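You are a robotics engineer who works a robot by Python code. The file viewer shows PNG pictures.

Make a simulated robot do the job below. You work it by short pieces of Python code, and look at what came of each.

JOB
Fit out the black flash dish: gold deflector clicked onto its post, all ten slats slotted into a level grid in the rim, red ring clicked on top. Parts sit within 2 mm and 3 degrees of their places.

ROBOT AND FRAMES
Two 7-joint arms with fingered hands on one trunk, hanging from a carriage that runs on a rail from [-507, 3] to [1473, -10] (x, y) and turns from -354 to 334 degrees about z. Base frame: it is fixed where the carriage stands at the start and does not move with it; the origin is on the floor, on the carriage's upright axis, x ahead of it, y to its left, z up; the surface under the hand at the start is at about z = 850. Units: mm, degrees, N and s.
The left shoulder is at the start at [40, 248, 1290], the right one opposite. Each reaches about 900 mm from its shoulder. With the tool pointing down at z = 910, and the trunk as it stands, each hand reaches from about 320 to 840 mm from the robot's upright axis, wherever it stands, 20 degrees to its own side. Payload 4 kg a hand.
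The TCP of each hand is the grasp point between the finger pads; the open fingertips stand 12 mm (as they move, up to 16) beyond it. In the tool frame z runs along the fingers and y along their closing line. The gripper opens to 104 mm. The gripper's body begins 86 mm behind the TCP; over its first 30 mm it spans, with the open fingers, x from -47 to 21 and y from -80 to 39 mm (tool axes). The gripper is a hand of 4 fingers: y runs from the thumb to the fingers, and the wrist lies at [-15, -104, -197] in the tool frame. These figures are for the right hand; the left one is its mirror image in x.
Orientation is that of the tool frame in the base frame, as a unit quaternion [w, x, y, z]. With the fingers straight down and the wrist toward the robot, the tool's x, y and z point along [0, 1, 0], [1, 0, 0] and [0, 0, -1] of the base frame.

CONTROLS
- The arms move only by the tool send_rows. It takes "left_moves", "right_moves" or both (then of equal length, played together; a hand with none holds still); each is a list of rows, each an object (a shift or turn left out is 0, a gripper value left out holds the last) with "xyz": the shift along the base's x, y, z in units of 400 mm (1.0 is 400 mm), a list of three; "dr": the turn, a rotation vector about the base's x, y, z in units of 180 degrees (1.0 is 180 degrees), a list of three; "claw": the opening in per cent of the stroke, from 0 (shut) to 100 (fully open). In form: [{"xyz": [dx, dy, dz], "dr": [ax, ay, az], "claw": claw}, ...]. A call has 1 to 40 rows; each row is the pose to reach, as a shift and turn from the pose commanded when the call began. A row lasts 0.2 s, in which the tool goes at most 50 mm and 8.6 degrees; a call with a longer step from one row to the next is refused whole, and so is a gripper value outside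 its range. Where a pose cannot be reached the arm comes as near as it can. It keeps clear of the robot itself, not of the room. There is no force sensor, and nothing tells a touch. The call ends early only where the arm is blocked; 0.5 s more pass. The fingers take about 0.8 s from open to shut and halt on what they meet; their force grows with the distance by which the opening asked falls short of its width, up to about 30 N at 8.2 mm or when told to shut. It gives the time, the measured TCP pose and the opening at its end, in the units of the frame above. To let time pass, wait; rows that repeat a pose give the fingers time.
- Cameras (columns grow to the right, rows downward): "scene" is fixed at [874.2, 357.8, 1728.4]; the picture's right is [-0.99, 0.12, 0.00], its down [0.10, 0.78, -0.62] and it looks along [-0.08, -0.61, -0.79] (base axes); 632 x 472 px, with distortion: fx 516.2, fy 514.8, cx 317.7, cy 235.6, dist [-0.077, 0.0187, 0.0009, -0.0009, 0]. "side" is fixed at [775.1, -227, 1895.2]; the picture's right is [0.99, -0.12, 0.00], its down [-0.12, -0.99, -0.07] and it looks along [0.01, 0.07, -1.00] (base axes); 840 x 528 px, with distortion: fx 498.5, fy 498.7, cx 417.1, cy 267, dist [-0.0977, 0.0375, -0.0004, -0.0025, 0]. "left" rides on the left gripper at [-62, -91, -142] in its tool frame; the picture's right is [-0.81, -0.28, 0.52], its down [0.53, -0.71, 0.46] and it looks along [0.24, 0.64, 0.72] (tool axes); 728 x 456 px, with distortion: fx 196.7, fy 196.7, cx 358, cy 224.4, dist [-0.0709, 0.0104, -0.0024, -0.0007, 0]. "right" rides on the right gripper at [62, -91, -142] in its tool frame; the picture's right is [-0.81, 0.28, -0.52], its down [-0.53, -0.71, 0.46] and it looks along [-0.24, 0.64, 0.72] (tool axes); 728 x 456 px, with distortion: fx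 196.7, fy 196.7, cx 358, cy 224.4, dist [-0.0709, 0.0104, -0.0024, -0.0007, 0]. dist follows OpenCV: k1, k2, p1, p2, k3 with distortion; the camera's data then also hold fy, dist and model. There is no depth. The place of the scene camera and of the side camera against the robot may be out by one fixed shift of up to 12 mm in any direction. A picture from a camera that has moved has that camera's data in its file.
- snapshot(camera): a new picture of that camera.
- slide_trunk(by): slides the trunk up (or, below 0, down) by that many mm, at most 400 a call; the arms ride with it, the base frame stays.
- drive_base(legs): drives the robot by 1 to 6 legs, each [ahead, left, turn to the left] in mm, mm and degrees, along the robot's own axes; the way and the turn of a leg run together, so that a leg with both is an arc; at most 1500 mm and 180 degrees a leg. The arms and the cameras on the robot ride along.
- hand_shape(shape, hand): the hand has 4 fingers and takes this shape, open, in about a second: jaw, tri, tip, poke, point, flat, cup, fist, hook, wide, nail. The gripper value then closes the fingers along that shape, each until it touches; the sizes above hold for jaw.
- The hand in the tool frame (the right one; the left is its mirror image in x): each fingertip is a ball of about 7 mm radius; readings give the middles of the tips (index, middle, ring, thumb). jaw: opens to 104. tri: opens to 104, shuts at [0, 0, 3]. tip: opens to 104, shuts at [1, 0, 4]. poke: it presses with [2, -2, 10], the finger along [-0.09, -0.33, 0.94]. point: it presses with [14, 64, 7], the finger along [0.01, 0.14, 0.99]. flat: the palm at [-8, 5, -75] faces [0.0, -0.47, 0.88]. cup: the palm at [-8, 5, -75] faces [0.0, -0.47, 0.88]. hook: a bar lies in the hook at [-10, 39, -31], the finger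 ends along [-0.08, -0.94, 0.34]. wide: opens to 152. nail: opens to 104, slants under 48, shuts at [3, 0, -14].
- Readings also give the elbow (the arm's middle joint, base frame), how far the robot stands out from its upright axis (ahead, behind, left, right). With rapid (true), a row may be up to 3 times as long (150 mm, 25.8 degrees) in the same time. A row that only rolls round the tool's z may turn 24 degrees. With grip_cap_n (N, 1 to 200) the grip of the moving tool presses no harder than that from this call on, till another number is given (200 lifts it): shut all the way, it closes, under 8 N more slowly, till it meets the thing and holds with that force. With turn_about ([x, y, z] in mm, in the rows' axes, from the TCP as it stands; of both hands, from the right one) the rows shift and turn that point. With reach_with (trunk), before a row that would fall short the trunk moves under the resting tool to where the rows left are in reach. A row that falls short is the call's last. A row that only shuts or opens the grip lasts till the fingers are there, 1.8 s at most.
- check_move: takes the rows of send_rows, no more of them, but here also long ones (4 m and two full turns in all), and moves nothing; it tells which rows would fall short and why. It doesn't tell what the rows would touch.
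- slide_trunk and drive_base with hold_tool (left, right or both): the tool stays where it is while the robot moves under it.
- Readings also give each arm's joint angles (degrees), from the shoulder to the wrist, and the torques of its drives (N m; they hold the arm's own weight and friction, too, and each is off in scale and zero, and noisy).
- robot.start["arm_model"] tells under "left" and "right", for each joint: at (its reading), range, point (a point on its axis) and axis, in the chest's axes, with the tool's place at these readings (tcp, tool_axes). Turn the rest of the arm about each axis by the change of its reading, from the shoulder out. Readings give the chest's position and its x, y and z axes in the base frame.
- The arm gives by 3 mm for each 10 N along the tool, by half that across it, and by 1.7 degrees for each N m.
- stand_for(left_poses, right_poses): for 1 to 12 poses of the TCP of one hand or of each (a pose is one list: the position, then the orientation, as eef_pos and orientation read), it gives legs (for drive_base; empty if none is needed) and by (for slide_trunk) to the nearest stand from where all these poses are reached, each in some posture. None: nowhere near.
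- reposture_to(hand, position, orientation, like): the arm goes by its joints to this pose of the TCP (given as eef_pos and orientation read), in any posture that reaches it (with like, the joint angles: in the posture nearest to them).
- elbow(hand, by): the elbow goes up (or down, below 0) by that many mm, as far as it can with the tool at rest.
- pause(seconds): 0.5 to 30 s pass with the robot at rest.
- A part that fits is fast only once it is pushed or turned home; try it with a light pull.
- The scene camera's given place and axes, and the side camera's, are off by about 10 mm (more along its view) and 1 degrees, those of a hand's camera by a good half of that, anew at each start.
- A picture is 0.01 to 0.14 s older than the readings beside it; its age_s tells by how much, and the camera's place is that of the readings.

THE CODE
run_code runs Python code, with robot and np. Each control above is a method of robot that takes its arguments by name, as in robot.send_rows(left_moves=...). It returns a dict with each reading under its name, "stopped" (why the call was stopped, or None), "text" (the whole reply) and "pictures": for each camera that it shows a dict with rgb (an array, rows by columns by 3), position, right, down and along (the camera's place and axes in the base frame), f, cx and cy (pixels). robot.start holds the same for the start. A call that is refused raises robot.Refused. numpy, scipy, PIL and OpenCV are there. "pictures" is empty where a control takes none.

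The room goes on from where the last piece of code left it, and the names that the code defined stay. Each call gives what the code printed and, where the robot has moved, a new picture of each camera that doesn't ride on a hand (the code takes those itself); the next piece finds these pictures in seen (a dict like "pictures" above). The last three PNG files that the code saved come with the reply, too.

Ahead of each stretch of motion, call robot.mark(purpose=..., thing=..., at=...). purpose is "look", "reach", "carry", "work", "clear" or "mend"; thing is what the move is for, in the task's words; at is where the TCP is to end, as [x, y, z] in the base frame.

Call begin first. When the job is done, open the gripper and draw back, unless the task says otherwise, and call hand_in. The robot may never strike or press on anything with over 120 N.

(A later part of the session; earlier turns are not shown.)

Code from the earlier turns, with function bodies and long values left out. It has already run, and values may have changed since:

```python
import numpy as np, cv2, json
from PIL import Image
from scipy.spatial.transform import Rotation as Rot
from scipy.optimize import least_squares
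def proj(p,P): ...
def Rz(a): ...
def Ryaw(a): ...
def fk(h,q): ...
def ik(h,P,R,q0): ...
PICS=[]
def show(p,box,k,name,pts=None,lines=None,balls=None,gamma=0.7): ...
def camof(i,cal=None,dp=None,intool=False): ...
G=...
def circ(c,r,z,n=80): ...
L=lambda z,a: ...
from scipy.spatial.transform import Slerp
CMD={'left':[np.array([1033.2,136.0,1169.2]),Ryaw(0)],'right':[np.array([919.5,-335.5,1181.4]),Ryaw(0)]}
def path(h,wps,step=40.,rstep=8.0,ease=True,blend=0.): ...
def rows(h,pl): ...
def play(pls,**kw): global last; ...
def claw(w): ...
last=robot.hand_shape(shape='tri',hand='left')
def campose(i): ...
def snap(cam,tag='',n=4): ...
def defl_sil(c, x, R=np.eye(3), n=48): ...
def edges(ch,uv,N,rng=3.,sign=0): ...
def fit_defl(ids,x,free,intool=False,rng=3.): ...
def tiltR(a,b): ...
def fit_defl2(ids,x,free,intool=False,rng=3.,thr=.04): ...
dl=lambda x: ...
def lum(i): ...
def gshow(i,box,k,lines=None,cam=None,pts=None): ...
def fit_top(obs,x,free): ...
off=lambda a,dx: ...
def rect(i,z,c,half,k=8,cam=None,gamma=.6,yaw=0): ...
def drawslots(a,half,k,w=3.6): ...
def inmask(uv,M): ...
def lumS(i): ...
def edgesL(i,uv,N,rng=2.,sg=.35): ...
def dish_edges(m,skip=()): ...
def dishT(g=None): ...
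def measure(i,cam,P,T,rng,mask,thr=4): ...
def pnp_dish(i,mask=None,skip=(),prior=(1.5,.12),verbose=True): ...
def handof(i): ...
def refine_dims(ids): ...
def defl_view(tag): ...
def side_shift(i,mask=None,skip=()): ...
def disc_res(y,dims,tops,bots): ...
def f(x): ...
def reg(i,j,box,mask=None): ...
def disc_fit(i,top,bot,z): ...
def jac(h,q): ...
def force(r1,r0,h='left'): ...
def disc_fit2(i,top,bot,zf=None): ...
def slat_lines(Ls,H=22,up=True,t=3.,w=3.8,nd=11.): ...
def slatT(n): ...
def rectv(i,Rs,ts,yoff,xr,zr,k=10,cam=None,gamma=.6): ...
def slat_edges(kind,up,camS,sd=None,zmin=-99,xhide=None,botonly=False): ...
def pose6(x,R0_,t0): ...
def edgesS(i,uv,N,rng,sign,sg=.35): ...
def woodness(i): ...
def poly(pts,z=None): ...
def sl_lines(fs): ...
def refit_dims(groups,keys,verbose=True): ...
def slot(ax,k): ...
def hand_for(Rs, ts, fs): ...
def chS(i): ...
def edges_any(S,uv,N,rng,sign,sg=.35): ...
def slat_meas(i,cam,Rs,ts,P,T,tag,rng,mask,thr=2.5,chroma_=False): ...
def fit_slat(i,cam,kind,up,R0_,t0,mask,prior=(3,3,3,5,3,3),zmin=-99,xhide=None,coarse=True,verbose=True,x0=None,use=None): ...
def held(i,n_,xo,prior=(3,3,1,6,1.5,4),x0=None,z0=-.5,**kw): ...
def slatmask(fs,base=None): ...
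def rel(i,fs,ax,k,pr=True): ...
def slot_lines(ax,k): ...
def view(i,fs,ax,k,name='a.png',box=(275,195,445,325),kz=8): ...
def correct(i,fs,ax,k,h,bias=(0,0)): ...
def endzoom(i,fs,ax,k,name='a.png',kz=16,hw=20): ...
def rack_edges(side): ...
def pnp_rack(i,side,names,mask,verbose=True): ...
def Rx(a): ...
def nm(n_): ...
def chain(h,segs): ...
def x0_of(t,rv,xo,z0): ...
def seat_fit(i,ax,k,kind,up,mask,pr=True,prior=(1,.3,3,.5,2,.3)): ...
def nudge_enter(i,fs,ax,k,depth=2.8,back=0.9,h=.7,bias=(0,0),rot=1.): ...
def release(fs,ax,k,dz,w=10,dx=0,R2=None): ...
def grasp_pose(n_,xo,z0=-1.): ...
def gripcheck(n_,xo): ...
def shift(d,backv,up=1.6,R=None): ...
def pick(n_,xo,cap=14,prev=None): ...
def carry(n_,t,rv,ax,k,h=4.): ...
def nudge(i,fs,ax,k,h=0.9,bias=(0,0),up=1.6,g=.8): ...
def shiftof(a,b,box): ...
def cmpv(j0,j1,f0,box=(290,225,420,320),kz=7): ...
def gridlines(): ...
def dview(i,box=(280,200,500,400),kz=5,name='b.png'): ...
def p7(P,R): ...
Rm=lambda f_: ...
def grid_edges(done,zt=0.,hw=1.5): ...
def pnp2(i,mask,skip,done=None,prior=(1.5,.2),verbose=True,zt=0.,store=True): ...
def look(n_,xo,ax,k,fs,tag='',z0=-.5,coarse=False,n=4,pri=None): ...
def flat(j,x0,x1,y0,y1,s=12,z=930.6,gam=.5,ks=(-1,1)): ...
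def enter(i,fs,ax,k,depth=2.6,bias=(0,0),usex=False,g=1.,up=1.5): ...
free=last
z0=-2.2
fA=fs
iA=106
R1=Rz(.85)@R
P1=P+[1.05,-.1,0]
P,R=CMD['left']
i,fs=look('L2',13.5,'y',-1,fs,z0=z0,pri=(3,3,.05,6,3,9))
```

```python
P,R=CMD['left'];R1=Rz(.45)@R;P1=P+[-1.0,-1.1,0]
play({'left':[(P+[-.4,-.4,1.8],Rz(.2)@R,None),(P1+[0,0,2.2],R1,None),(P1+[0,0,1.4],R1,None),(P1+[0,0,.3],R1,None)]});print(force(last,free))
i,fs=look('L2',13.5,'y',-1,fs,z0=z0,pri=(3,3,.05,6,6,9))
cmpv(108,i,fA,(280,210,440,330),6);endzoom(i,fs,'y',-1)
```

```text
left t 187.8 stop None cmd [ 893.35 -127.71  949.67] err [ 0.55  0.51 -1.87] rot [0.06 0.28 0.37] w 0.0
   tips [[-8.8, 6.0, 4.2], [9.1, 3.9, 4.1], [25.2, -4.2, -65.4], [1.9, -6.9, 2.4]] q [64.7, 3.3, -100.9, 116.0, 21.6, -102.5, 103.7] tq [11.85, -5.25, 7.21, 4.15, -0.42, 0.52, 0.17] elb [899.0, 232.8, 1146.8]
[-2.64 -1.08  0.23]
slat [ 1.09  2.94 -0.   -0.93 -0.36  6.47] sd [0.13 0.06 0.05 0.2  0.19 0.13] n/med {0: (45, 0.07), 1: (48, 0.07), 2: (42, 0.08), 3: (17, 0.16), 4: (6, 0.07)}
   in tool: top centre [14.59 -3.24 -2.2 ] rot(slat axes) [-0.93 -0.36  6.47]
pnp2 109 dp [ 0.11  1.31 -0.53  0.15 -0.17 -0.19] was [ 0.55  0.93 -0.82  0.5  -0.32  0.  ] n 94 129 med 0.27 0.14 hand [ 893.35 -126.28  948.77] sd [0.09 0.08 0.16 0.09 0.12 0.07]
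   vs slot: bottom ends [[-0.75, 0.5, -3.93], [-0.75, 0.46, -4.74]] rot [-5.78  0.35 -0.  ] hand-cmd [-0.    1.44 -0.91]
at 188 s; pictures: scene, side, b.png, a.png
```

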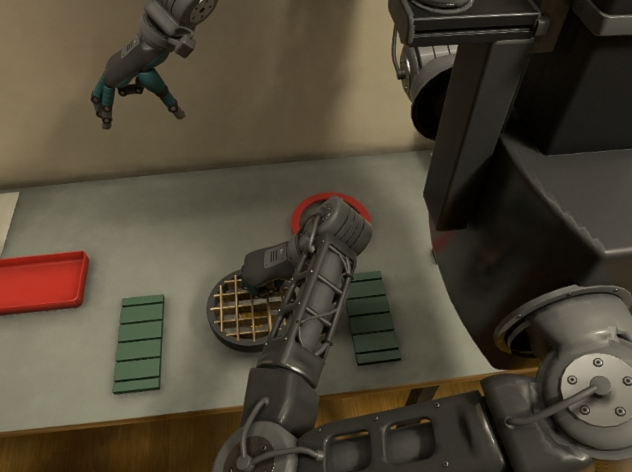

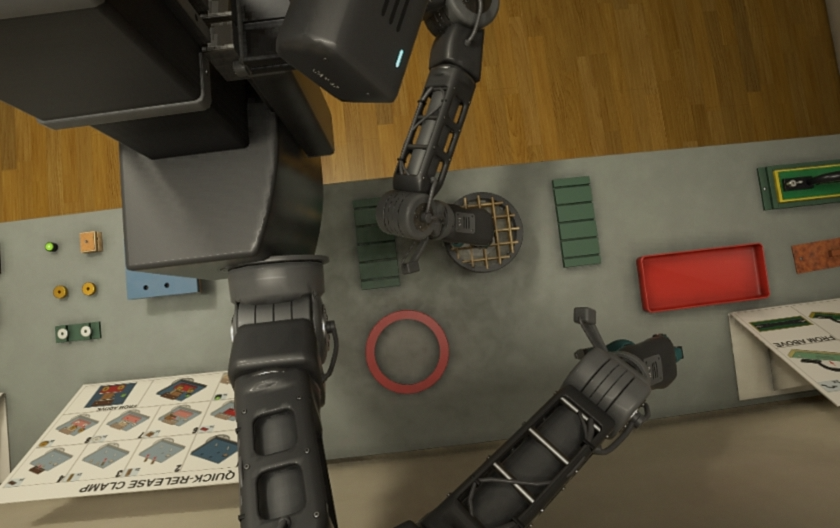

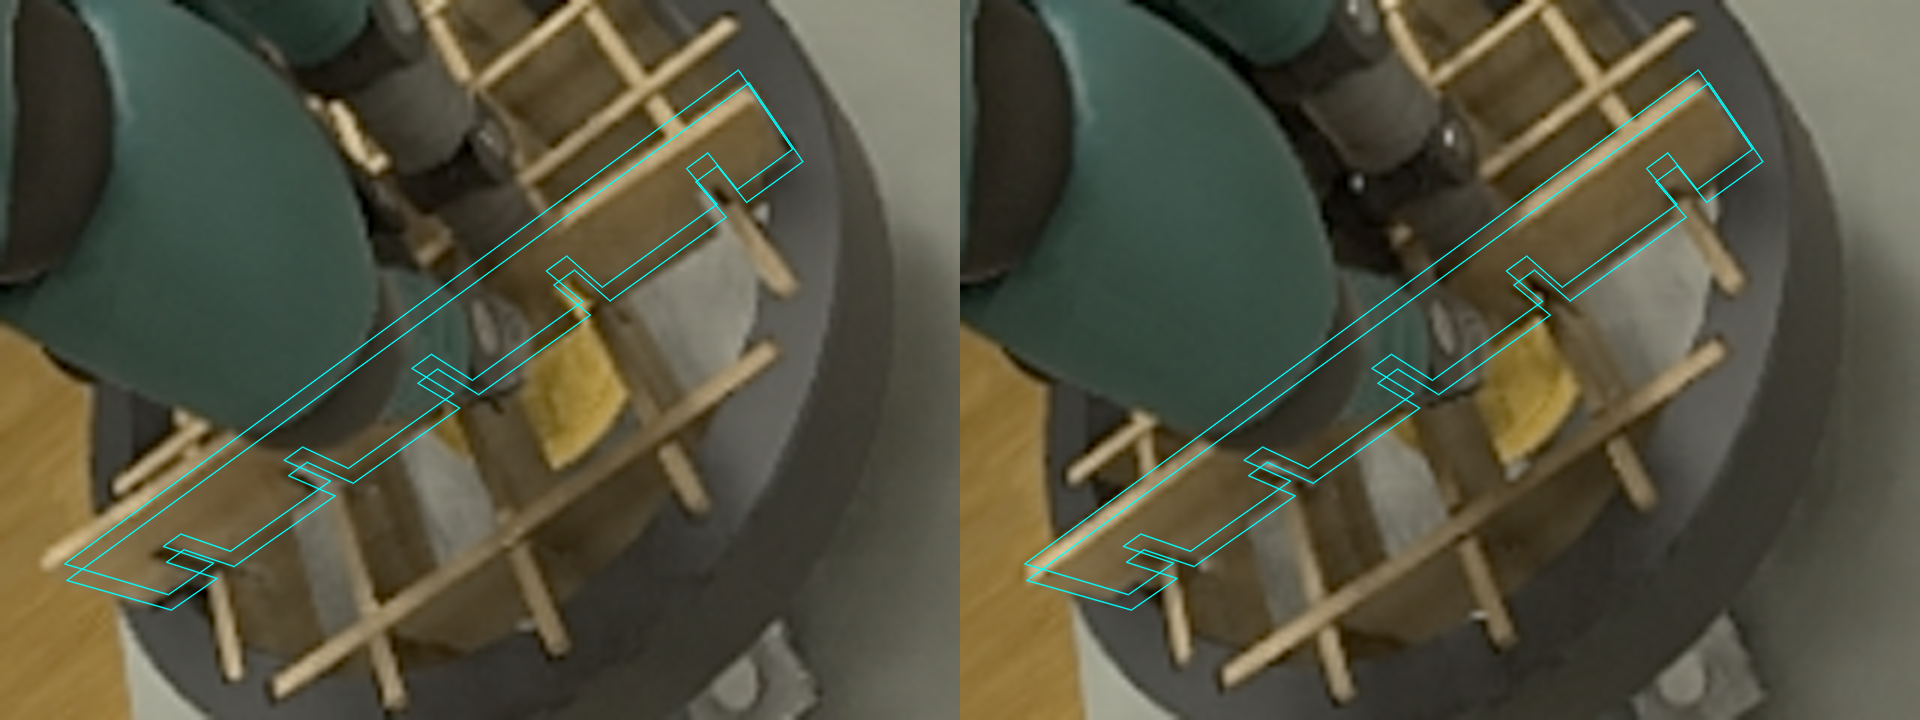

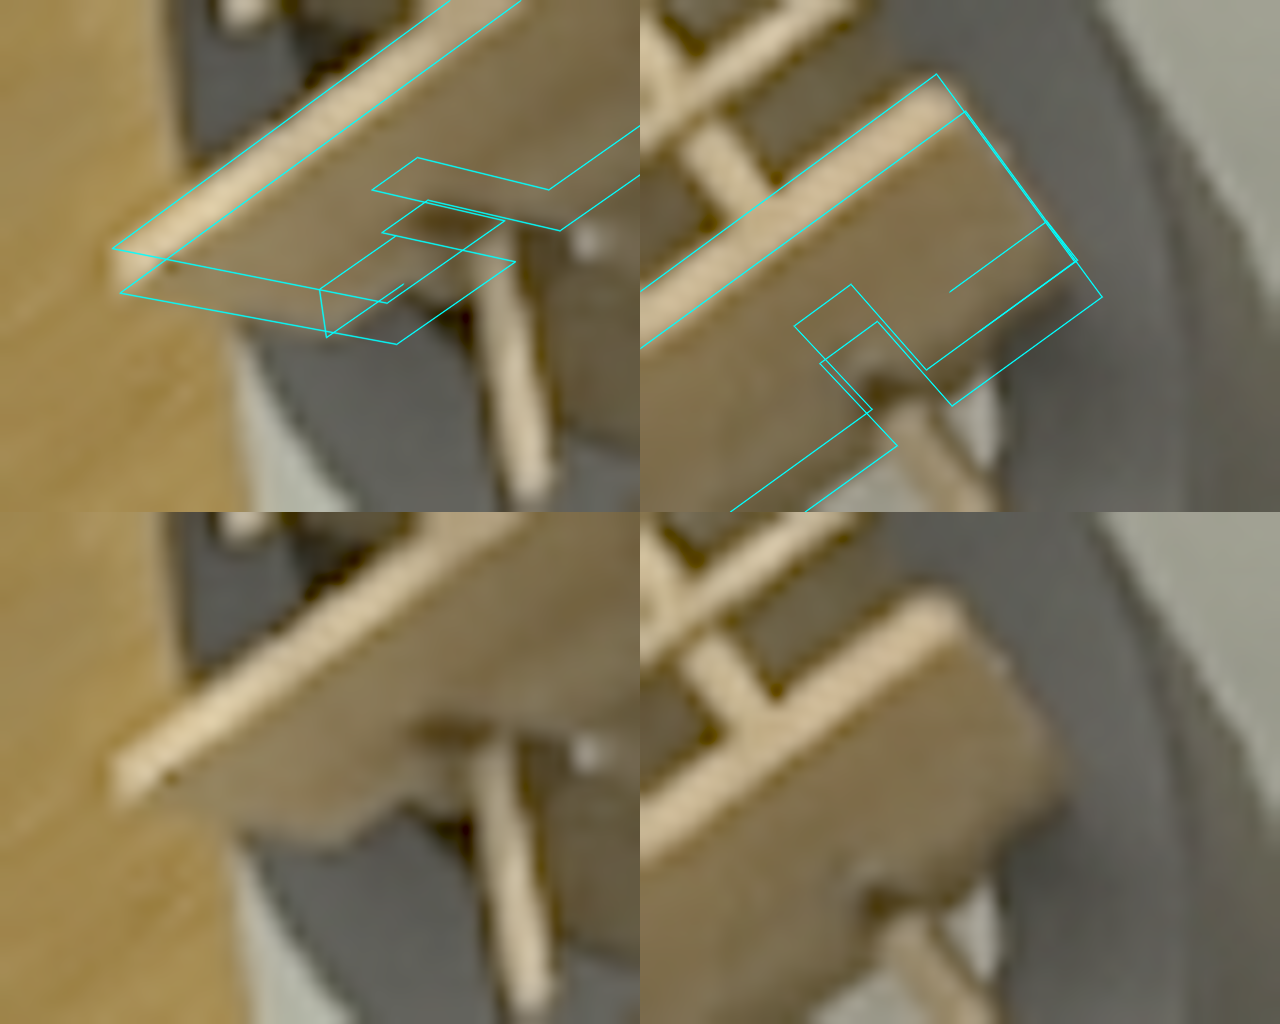

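```python
P,R=CMD['left']
play({'left':[(P+[1.2,.3,-.6],R,None),(P+[1.9,.6,-2.5],R,None),(P+[2.0,.6,-6],R,None)]});print(force(last,free))
i=snap('left','',n=3);cmpv(109,i,fs,(280,210,440,330),6)
```

```text
left t 188.8 stop None cmd [ 895.35 -127.11  943.67] err [-0.85 -1.49 -2.87] rot [-0.17  0.38  0.12] w 0.0
   tips [[-8.8, 6.0, 4.2], [9.1, 3.9, 4.1], [25.2, -4.2, -65.4], [0.7, -7.2, 3.3]] q [64.3, 3.5, -101.5, 115.5, 21.1, -101.6, 103.7] tq [12.15, -3.97, 7.32, 3.47, -0.58, 0.13, 0.15] elb [901.0, 232.5, 1141.4]
[-0.97  0.18  0.02]
at 189 s; pictures: scene, side, b.png
```

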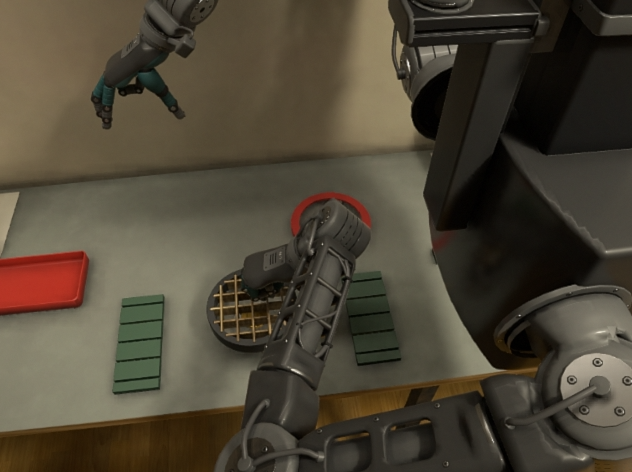

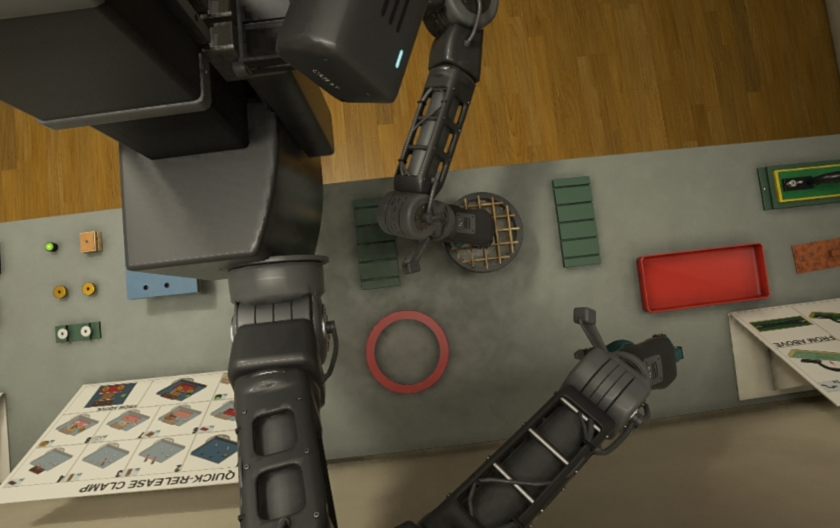

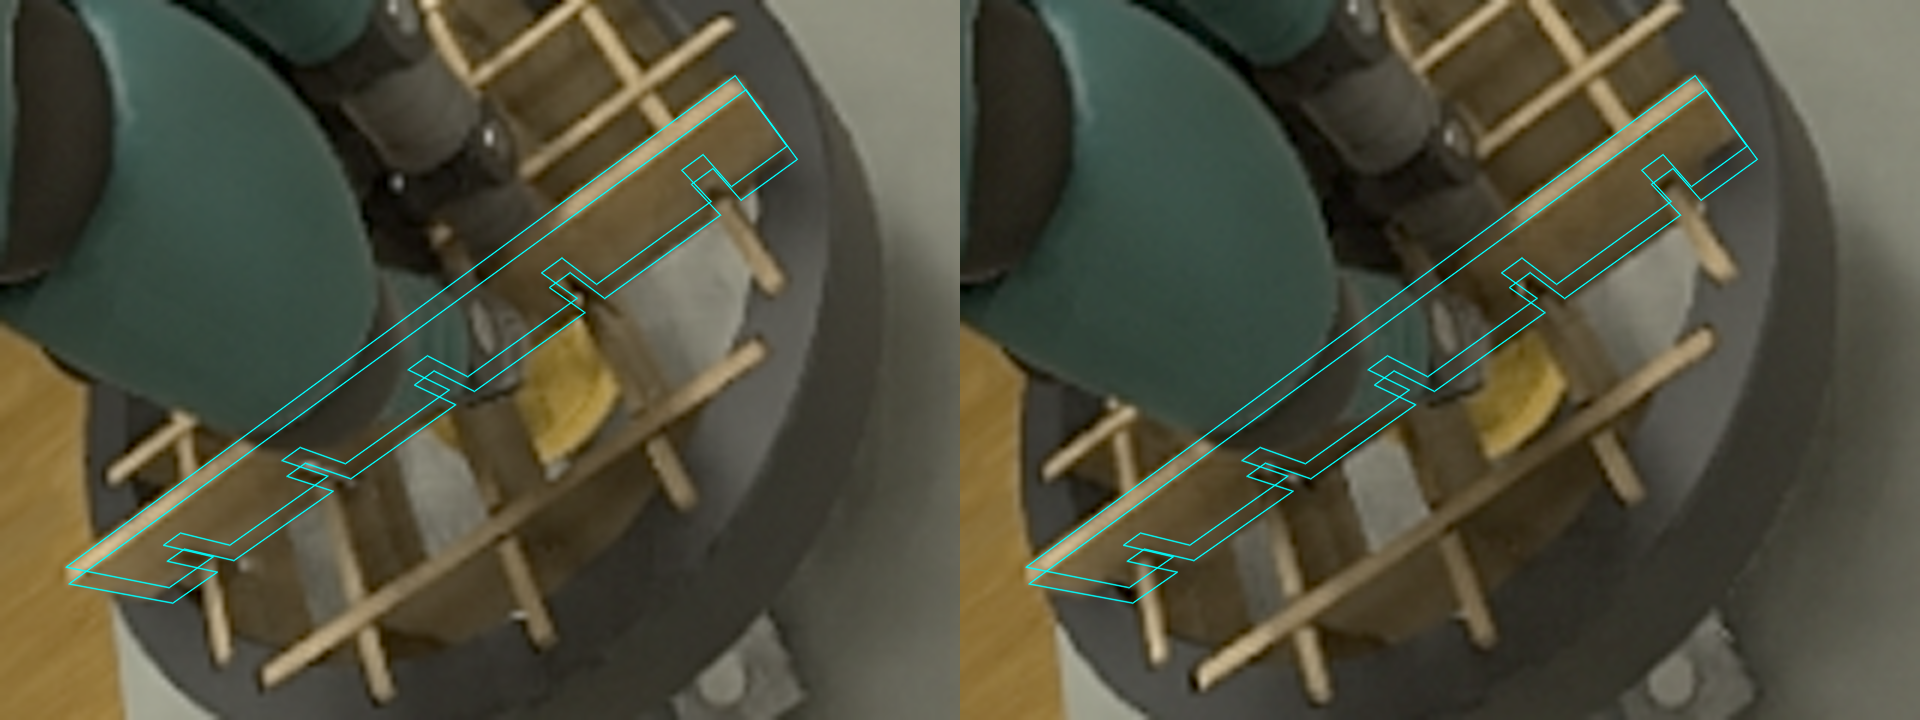

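```python
i=release(fs,'y',-1,0.6,w=9)
```

```text
left t 190.2 stop None cmd [ 895.35 -127.11  943.07] err [-0.95 -1.49 -2.17] rot [-0.09  0.29  0.12] w 9.4
   tips [[-9.2, 10.9, 3.9], [8.7, 12.3, 3.7], [24.9, -7.3, -55.5], [-0.6, -13.0, 3.4]] q [64.3, 3.6, -101.5, 115.5, 21.1, -101.6, 103.7] tq [12.65, -3.61, 7.61, 3.18, -0.7, 0.02, 0.19] elb [899.4, 234.5, 1145.8]
force [-0.14  0.33  0.27]
pnp 111 dp [ 0.8   1.4  -0.95  0.8  -0.04  0.  ] n 100 med 0.25 hand [ 895.25 -126.6   942.02]
   seated y -1 x [-0.21 -0.38 -0.34  0.12 -0.13 -0.3 ] n 108
at 190 s; pictures: scene, side, a.png
```

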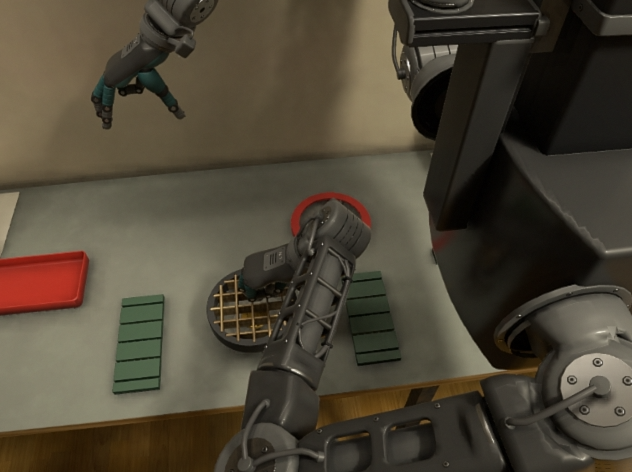

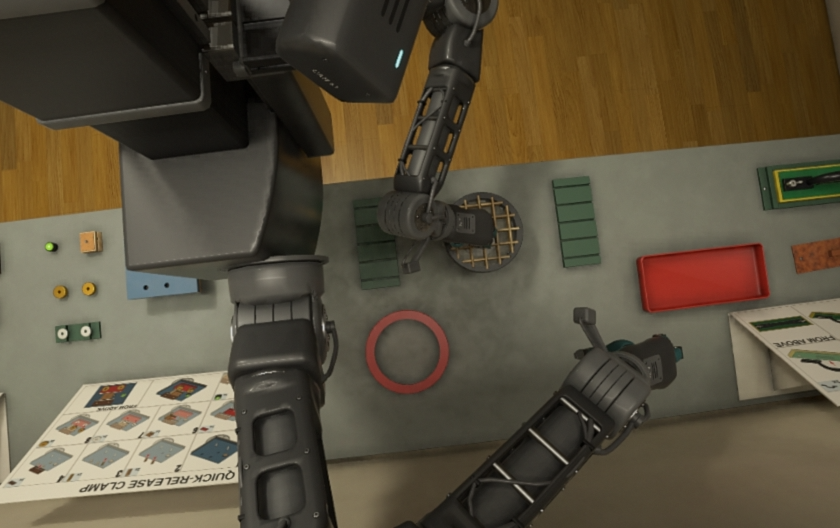

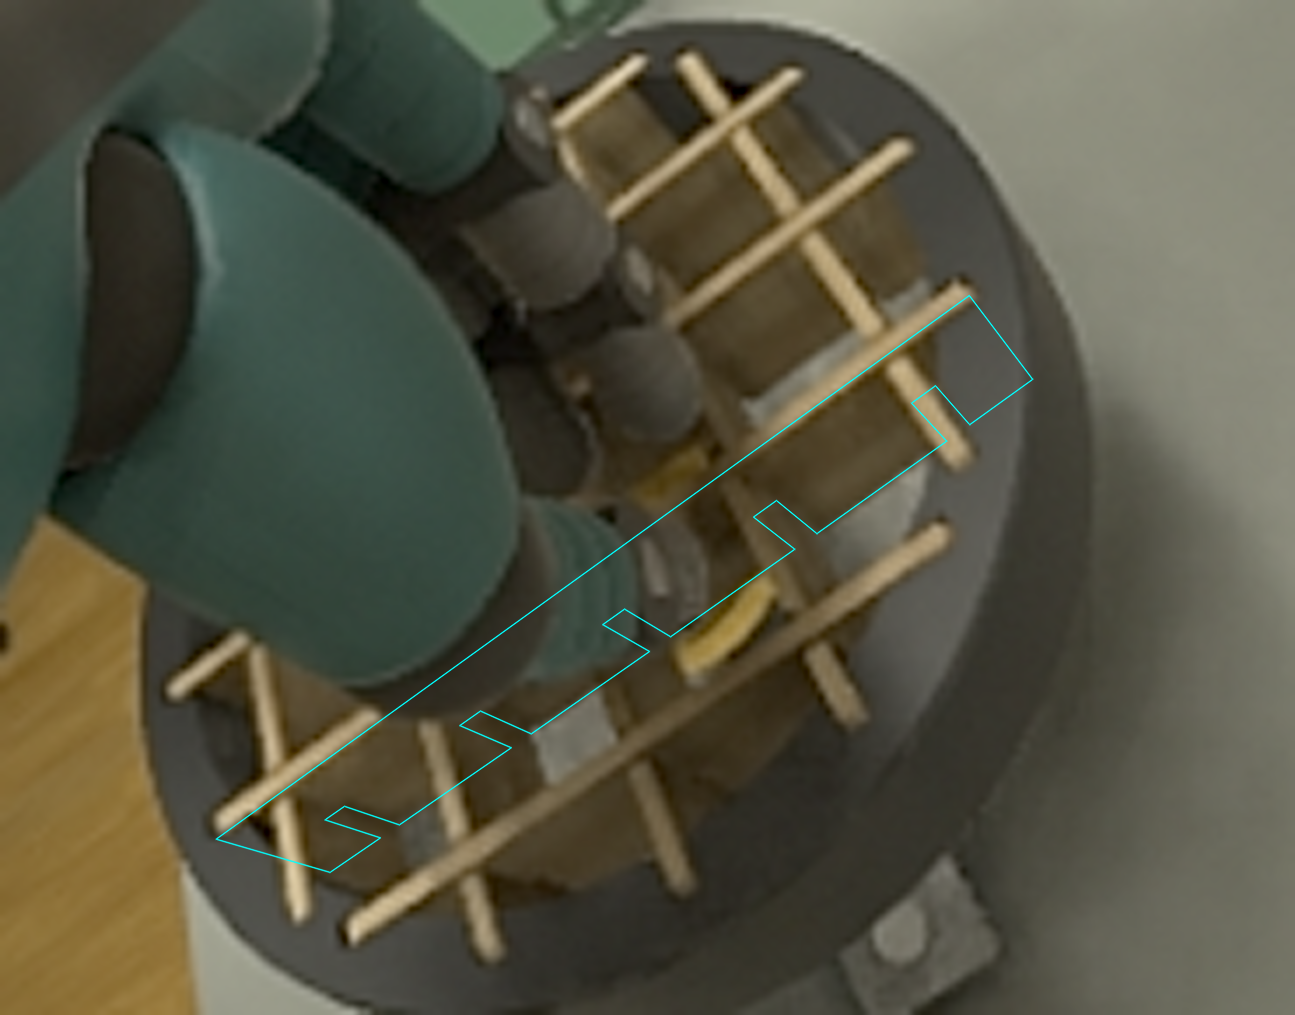

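```python
print(G if len(str(G))<1500 else list(G.keys()))
rc=np.array([747,-332.])
for yaw in(-45,-60,-75,-90):
    R=Ryaw(yaw);u=R[:2,1];Pg=np.r_[rc+u*76.5,863]
    pl=path('left',[(CMD['left'][0]+[0,0,20],None,None),(Pg+[0,0,60],R,None),(Pg,R,None)],step=48,rstep=8.5)
    print(yaw,Pg.round(1),robot.check_move(left_moves=rows('left',pl))['text'][:500])
    q,e,m=ik('left',Pg-[567.7,-4.3,1290],R,np.array([50,0,-90,80,30,-60,20.]));print('  ',q.round(0),round(e,1),round(m),(fk('left',q)[2][[3,5]]+[567.7,-4.3,1290]).round(0).tolist())
```

```text
{'dx': 921.622322023997, 'dy': -110.97168874988557, 'dz': 930.6147897342329, 'dyaw': -0.37198463684303923, 'p': 26.984063963413895, 'e0': 73.36610088929193, 'e1': 67.30507356785445, 'e2': 47.48110199678172, 'postz': 880.4020731191064, 'fx': 1130.2227812221115, 'fy': -282.30786438638114, 'fz': 866.820547887448, 'sz': 880.0125638161055, 'rz': 861.7671793052876, 'L0': 145.77806334927567, 'L1': 133.71754921931512, 'L2': 94.95127100145723, 'Lx': 1135.797861168713, 'Ly': -102.59819863457265, 'Rx': 707.6649793765653, 'Ry': -100.22888505027872, 'sp': 37.93838196497612, 'ryaw': -0.4570883157437412, 'rw': 78.7233362689295, 'rl': 188.01197842818536}
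-45 [ 801.1 -386.1  863. ] left hand would fall short: row 6, 7, 8, 9 (row 6: the arm would meet the robot's body; short by 21.0 mm and 3.0 degrees; no clear posture reaches the last pose from here; it does with the tool turned by [-30.0, 0.0, 0.0] degrees about the base axes; with reach_with the robot looks for a place from which the rows are in reach)
left fingertips at the last pose, as now bent (base frame): [[803.0, -401.0, 858.0], [816.0, -388.0, 858.0], [814.0, -363.0, 918.0], [792.0, -377.0, 859.0]]
   [ 29. -23. -90.  75.   1. -69.  52.] 31.4 0 [[748.0, 89.0, 1040.0], [740.0, -264.0, 1054.0]]
-60 [ 785.2 -398.3  863. ] left hand would fall short: row 6, 7, 8, 9 (row 6: the arm would meet the robot's body; short by 12.0 mm and 2.0 degrees; no clear posture reaches the last pose from here; it does with the tool turned by [-29.0, 8.0, 0.0] degrees about the base axes; with reach_with the robot looks for a place from which the rows are in reach)
left fingertips at the last pose, as now bent (base frame): [[783.0, -413.0, 858.0], [799.0, -404.0, 858.0], [803.0, -380.0, 918.0], [779.0, -387.0, 859.0]]
   [ 31. -23. -90.  74.   9. -62.  38.] 30.5 0 [[754.0, 89.0, 1043.0], [748.0, -264.0, 1054.0]]
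-75 [ 766.8 -405.9  863. ] left hand would fall short: row 8, 9, 10, 11 (row 8: the arm would meet the robot's body; short by 13.0 mm and 3.0 degrees; no clear posture reaches the last pose from here; it does with the tool turned by [-29.0, -8.0, 0.0] degrees about the base axes; with reach_with the robot looks for a place from which the rows are in reach)
left fingertips at the last pose, as now bent (base frame): [[761.0, -419.0, 858.0], [778.0, -415.0, 858.0], [789.0, -393.0, 918.0], [763.0, -393.0, 859.0]]
   [ 32. -23. -90.  73.  19. -57.  22.] 31.2 0 [[759.0, 89.0, 1047.0], [755.0, -264.0, 1053.0]]
-90 [ 747.  -408.5  863. ] left hand would fall short: row 10, 11, 12, 13 (row 10: the arm would meet the robot's body; short by 21.0 mm and 5.0 degrees; no clear posture reaches the last pose from here; it does with the tool turned by [-30.0, 0.0, 0.0] degrees about the base axes; with reach_with the robot looks for a place from which the rows are in reach)
left fingertips at the last pose, as now bent (base frame): [[738.0, -420.0, 858.0], [756.0, -420.0, 858.0], [772.0, -401.0, 918.0], [747.0, -395.0, 859.0]]
   [ 33. -23. -90.  73.  31. -54.   4.] 33.6 0 [[764.0, 89.0, 1050.0], [762.0, -264.0, 1053.0]]
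at 190 s; pictures: scene, side
```

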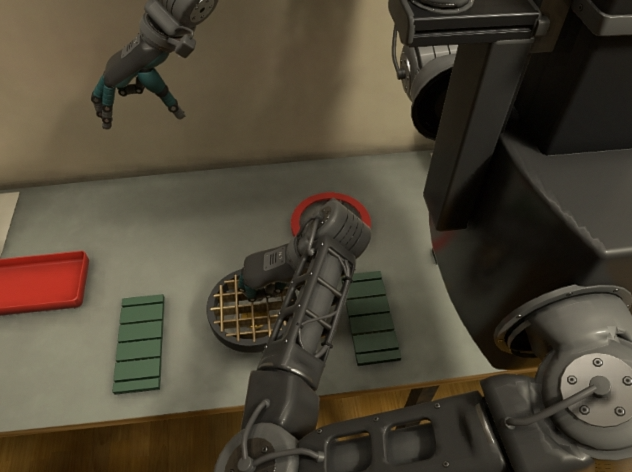

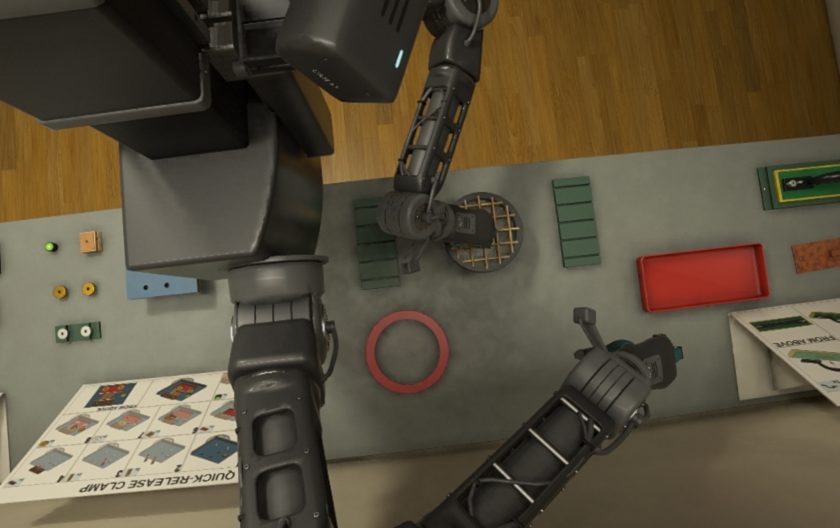

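```python
Rr_=Rot.from_rotvec(np.radians([-4.5,0,0])).as_matrix()@Ryaw(-90);print(Rr_.round(3))
Pg=np.array([747,-255.5,863.]);P0,R0_=CMD['left']
robot.mark(purpose='reach',thing='red ring',at=[float(v) for v in Pg])
Rm=lambda f_:Slerp([0,1],Rot.from_matrix([R0_,Rr_]))(f_).as_matrix()
u=(Pg-P0)*[1,1,0];d=np.linalg.norm(u);u/=d
wps=[(np.r_[P0[:2]+u[:2]*6,957],R0_,claw(16)),(np.r_[P0[:2]+u[:2]*90,957],Rm(.5),claw(34)),(Pg-u*8+[0,0,42],Rr_,claw(34)),(Pg+[0,0,20],Rr_,claw(34))]
pl=path('left',wps,step=36,blend=.7)
r_=robot.check_move(left_moves=rows('left',pl+[(Pg,Rr_,None)]));print(r_['text']);assert 'every row is in reach' in r_['text']
play({'left':pl});free=last
i=snap('left','pre-ring',n=4);iR=i
Pc=CMD['left'][0]+[0.5,0,-.7];PICS[i]['dp']=np.r_[Pc-campose(i)[0],0,0,0];print(PICS[i]['dp'])
show(camof(i),(250,150,460,340),6,'a.png',lines=[circ((747,-332),85.8,861.8),circ((747,-332),67.2,861.8),circ((747,-332),85.8,850)],gamma=.6)
```

```text
[[ 1.    0.    0.  ]
 [ 0.   -1.   -0.08]
 [-0.    0.08 -1.  ]]
every row is in reach
left fingertips at the last pose, as now bent (base frame): [[738.0, -267.0, 859.0], [756.0, -267.0, 859.0], [772.0, -244.0, 917.0], [747.0, -242.0, 858.0]]
left t 193.4 stop None cmd [ 747.  -255.5  883. ] err [-1.3 -0.3 -2.1] rot [ 0.37 -0.45  0.13] w 33.2
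   tips [[-9.5, 23.4, 3.8], [9.3, 24.2, 3.1], [24.5, -7.3, -54.7], [0.5, -25.1, 3.0]] q [60.9, -4.6, -108.1, 104.1, 35.2, -47.8, 35.1] tq [11.61, -6.01, 7.86, 4.18, -0.3, 0.73, 0.24] elb [886.9, 189.9, 1125.5]
[2.5  0.72 0.96 0.   0.   0.  ]
at 193 s; pictures: scene, side, a.png
```

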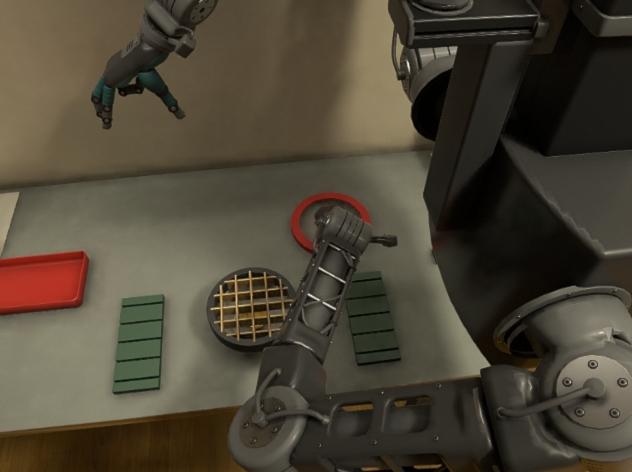

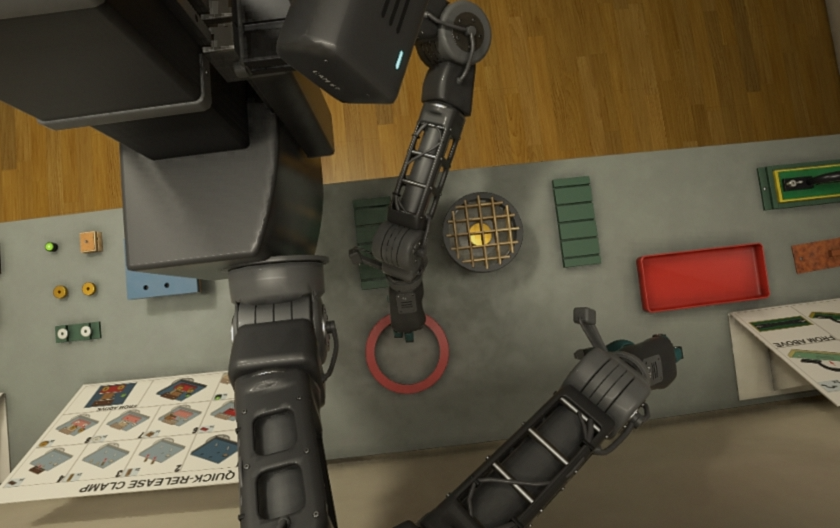

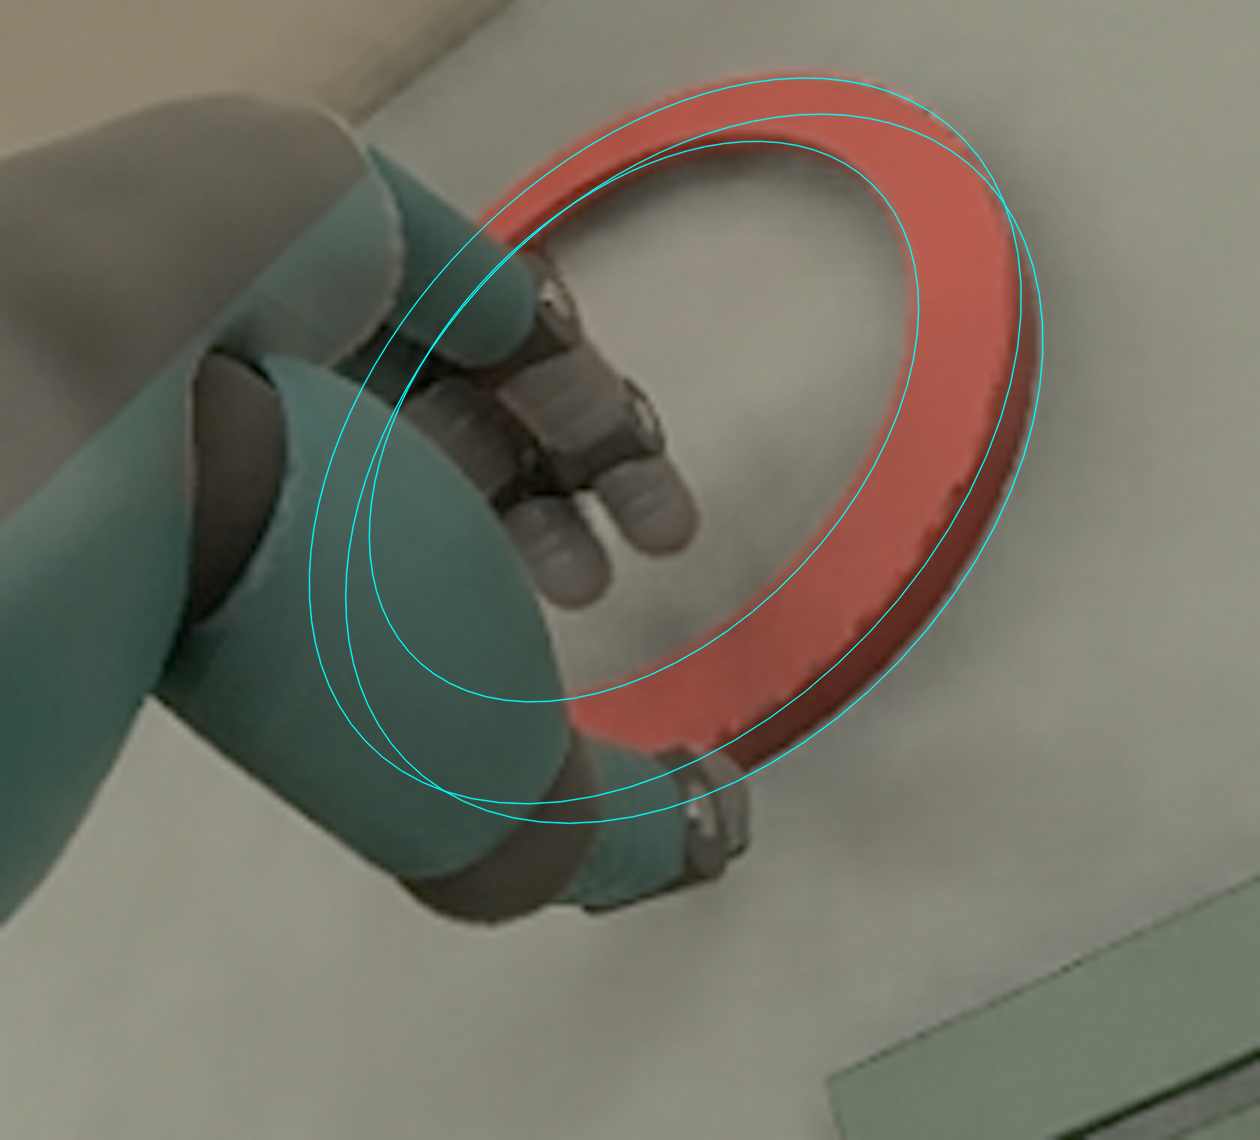

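```python
def handmask(i,polys):
    M=np.zeros(PICS[i]['rgb'].shape[:2],np.uint8)
    for p in polys: cv2.fillPoly(M,[np.array(p,np.int32)],1)
    return M
z2=lambda pts,box,k:[(box[0]+x/k,box[1]+y/k) for x,y in pts]
MR=handmask(iR,[z2([(0,60),(260,70),(400,130),(520,215),(590,290),(720,480),(720,570),(630,625),(590,660),(600,715),(730,725),(775,790),(760,900),(480,950),(0,950)],(250,150),6)])
RM=dict(ro=85.8,ri=67.2,H=12.,tf=4.5)
def ring_edges(camL,rm=None,n=120):
    """edge samples in the ring frame (origin top centre); camL: camera in that frame"""
    rm=rm or RM;a=np.linspace(0,2*np.pi,n,endpoint=False);e=np.c_[np.cos(a),np.sin(a),0*a];T=np.c_[-np.sin(a),np.cos(a),0*a];P=[];TT=[];tag=[]
    for g,(r,z) in enumerate(((rm['ro'],0),(rm['ri'],0),(rm['ro'],-rm['H']),(rm['ri'],-rm['tf']))):
        p=e*r+[0,0,z];v=camL-p;v/=np.linalg.norm(v,axis=1)[:,None];c=(v*e).sum(1)
        if g==0: ok=(c<-.03)|(c>.22)
        elif g==1: ok=(c>.03)|(c<-.55)
        elif g==2: ok=c>.22
        else: ok=c<-.55
        P.append(p);TT.append(T);tag.append(np.where(ok,g,-1))
    return np.vstack(P),np.vstack(TT),np.concatenate(tag)
def ring_pose(x,R0_,t0): return R0_@Rot.from_rotvec(np.radians([x[3],x[4],0])).as_matrix(),t0+R0_@x[:3]
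def fit_ring(obs,R0_,t0,prior=(5,5,1,.05,.05),free=(),x0=None,rngs=(3,2,1.3,1.1),verbose=True):
    """obs: list of (i,cam,mask,weight)"""
    x=np.zeros(5+len(free)) if x0 is None else np.r_[x0[:5],np.zeros(len(free))];pr=np.r_[prior,[2.]*len(free)]
    rmof=lambda x:{**RM,**{k:RM[k]+x[5+j] for j,k in enumerate(free)}}
    for rng in rngs:
        R,t=ring_pose(x,R0_,t0);ms=[]
        for i,cam,mask,w in obs:
            cl=R.T@(cam['position']-t);P,T,tag=ring_edges(cl,rmof(x));N,m,ok=measure(i,cam,P@R.T+t,T@R.T,rng,mask,thr=2.5);ms.append((N,m,ok&(tag>=0),cl,tag))
        def f(y):
            R,t=ring_pose(y,R0_,t0);o=[]
            for (i,cam,mask,w),(N,m,ok,cl,tag) in zip(obs,ms):
                P=ring_edges(cl,rmof(y))[0][ok];o.append(((proj(cam,P@R.T+t)*N[ok]).sum(1)-m[ok])/.35*w)
            return np.concatenate(o+[y/pr])
        r=least_squares(f,x,loss='soft_l1');x=r.x
    sd=np.sqrt(np.diag(np.linalg.inv(r.jac.T@r.jac)));R,t=ring_pose(x,R0_,t0);k=0;st=[]
    for (i,cam,mask,w),(N,m,ok,cl,tag) in zip(obs,ms):
        res=r.fun[k:k+ok.sum()]*.35/w;k+=ok.sum();st.append({int(g):(int((tag[ok]==g).sum()),round(float(np.median(np.abs(res[tag[ok]==g]))),2)) for g in np.unique(tag[ok])})
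    if verbose: print('ring t',t,'tilt',x[3:5],{k:round(v,2) for k,v in rmof(x).items()},'sd',sd.round(2),st)
    return dict(x=x,R=R,t=t,rm=rmof(x))
def ring_lines(f_):
    rm=f_['rm'];return [circ((0,0),r,z,120)@f_['R'].T+f_['t'] for r,z in((rm['ro'],0),(rm['ri'],0),(rm['ro'],-rm['H']),(rm['ri'],-rm['tf']))]
t0=np.array([747,-332,861.8])
fr=fit_ring([(iR,camof(iR),MR,1)],np.eye(3),t0,prior=(5,5,.3,.05,.05),free=('ro','ri','H','tf'))
fr2=fit_ring([(iR,camof(iR),MR,1)],np.eye(3),t0,prior=(5,5,3,.05,.05),free=('H','tf'))
print([(j,PICS[j]['cam'],PICS[j]['tag']) for j in range(len(PICS)) if PICS[j]['cam'] in('side','scene')])
show(camof(iR),(320,150,440,290),9,'a.png',lines=ring_lines(fr),gamma=.6);show(camof(iR),(320,150,440,290),9,'b.png',gamma=.6)
```

```text
ring t [ 749.24 -334.89  861.85] tilt [-0.01 -0.06] {'ro': np.float64(87.45), 'ri': np.float64(68.93), 'H': np.float64(13.32), 'tf': np.float64(4.33)} sd [0.24 0.38 0.3  0.05 0.08 0.26 0.23 0.26 0.23] [{0: (54, 0.2), 1: (46, 0.29), 2: (21, 0.14), 3: (16, 0.1)}]
ring t [ 747.91 -331.29  864.76] tilt [-0.04 -0.05] {'ro': 85.8, 'ri': 67.2, 'H': np.float64(12.7), 'tf': np.float64(3.88)} sd [0.11 0.35 0.35 0.07 0.08 0.23 0.21] [{0: (54, 0.16), 1: (46, 0.33), 2: (21, 0.12), 3: (16, 0.09)}]
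[(0, 'scene', 'start'), (1, 'side', 'start'), (4, 'scene', 'B0'), (5, 'side', 'B0'), (14, 'scene', 'fallen'), (15, 'side', 'fallen'), (19, 'side', 'defl-above'), (21, 'side', 'defl-on')]
at 193 s; pictures: a.png, b.png
```

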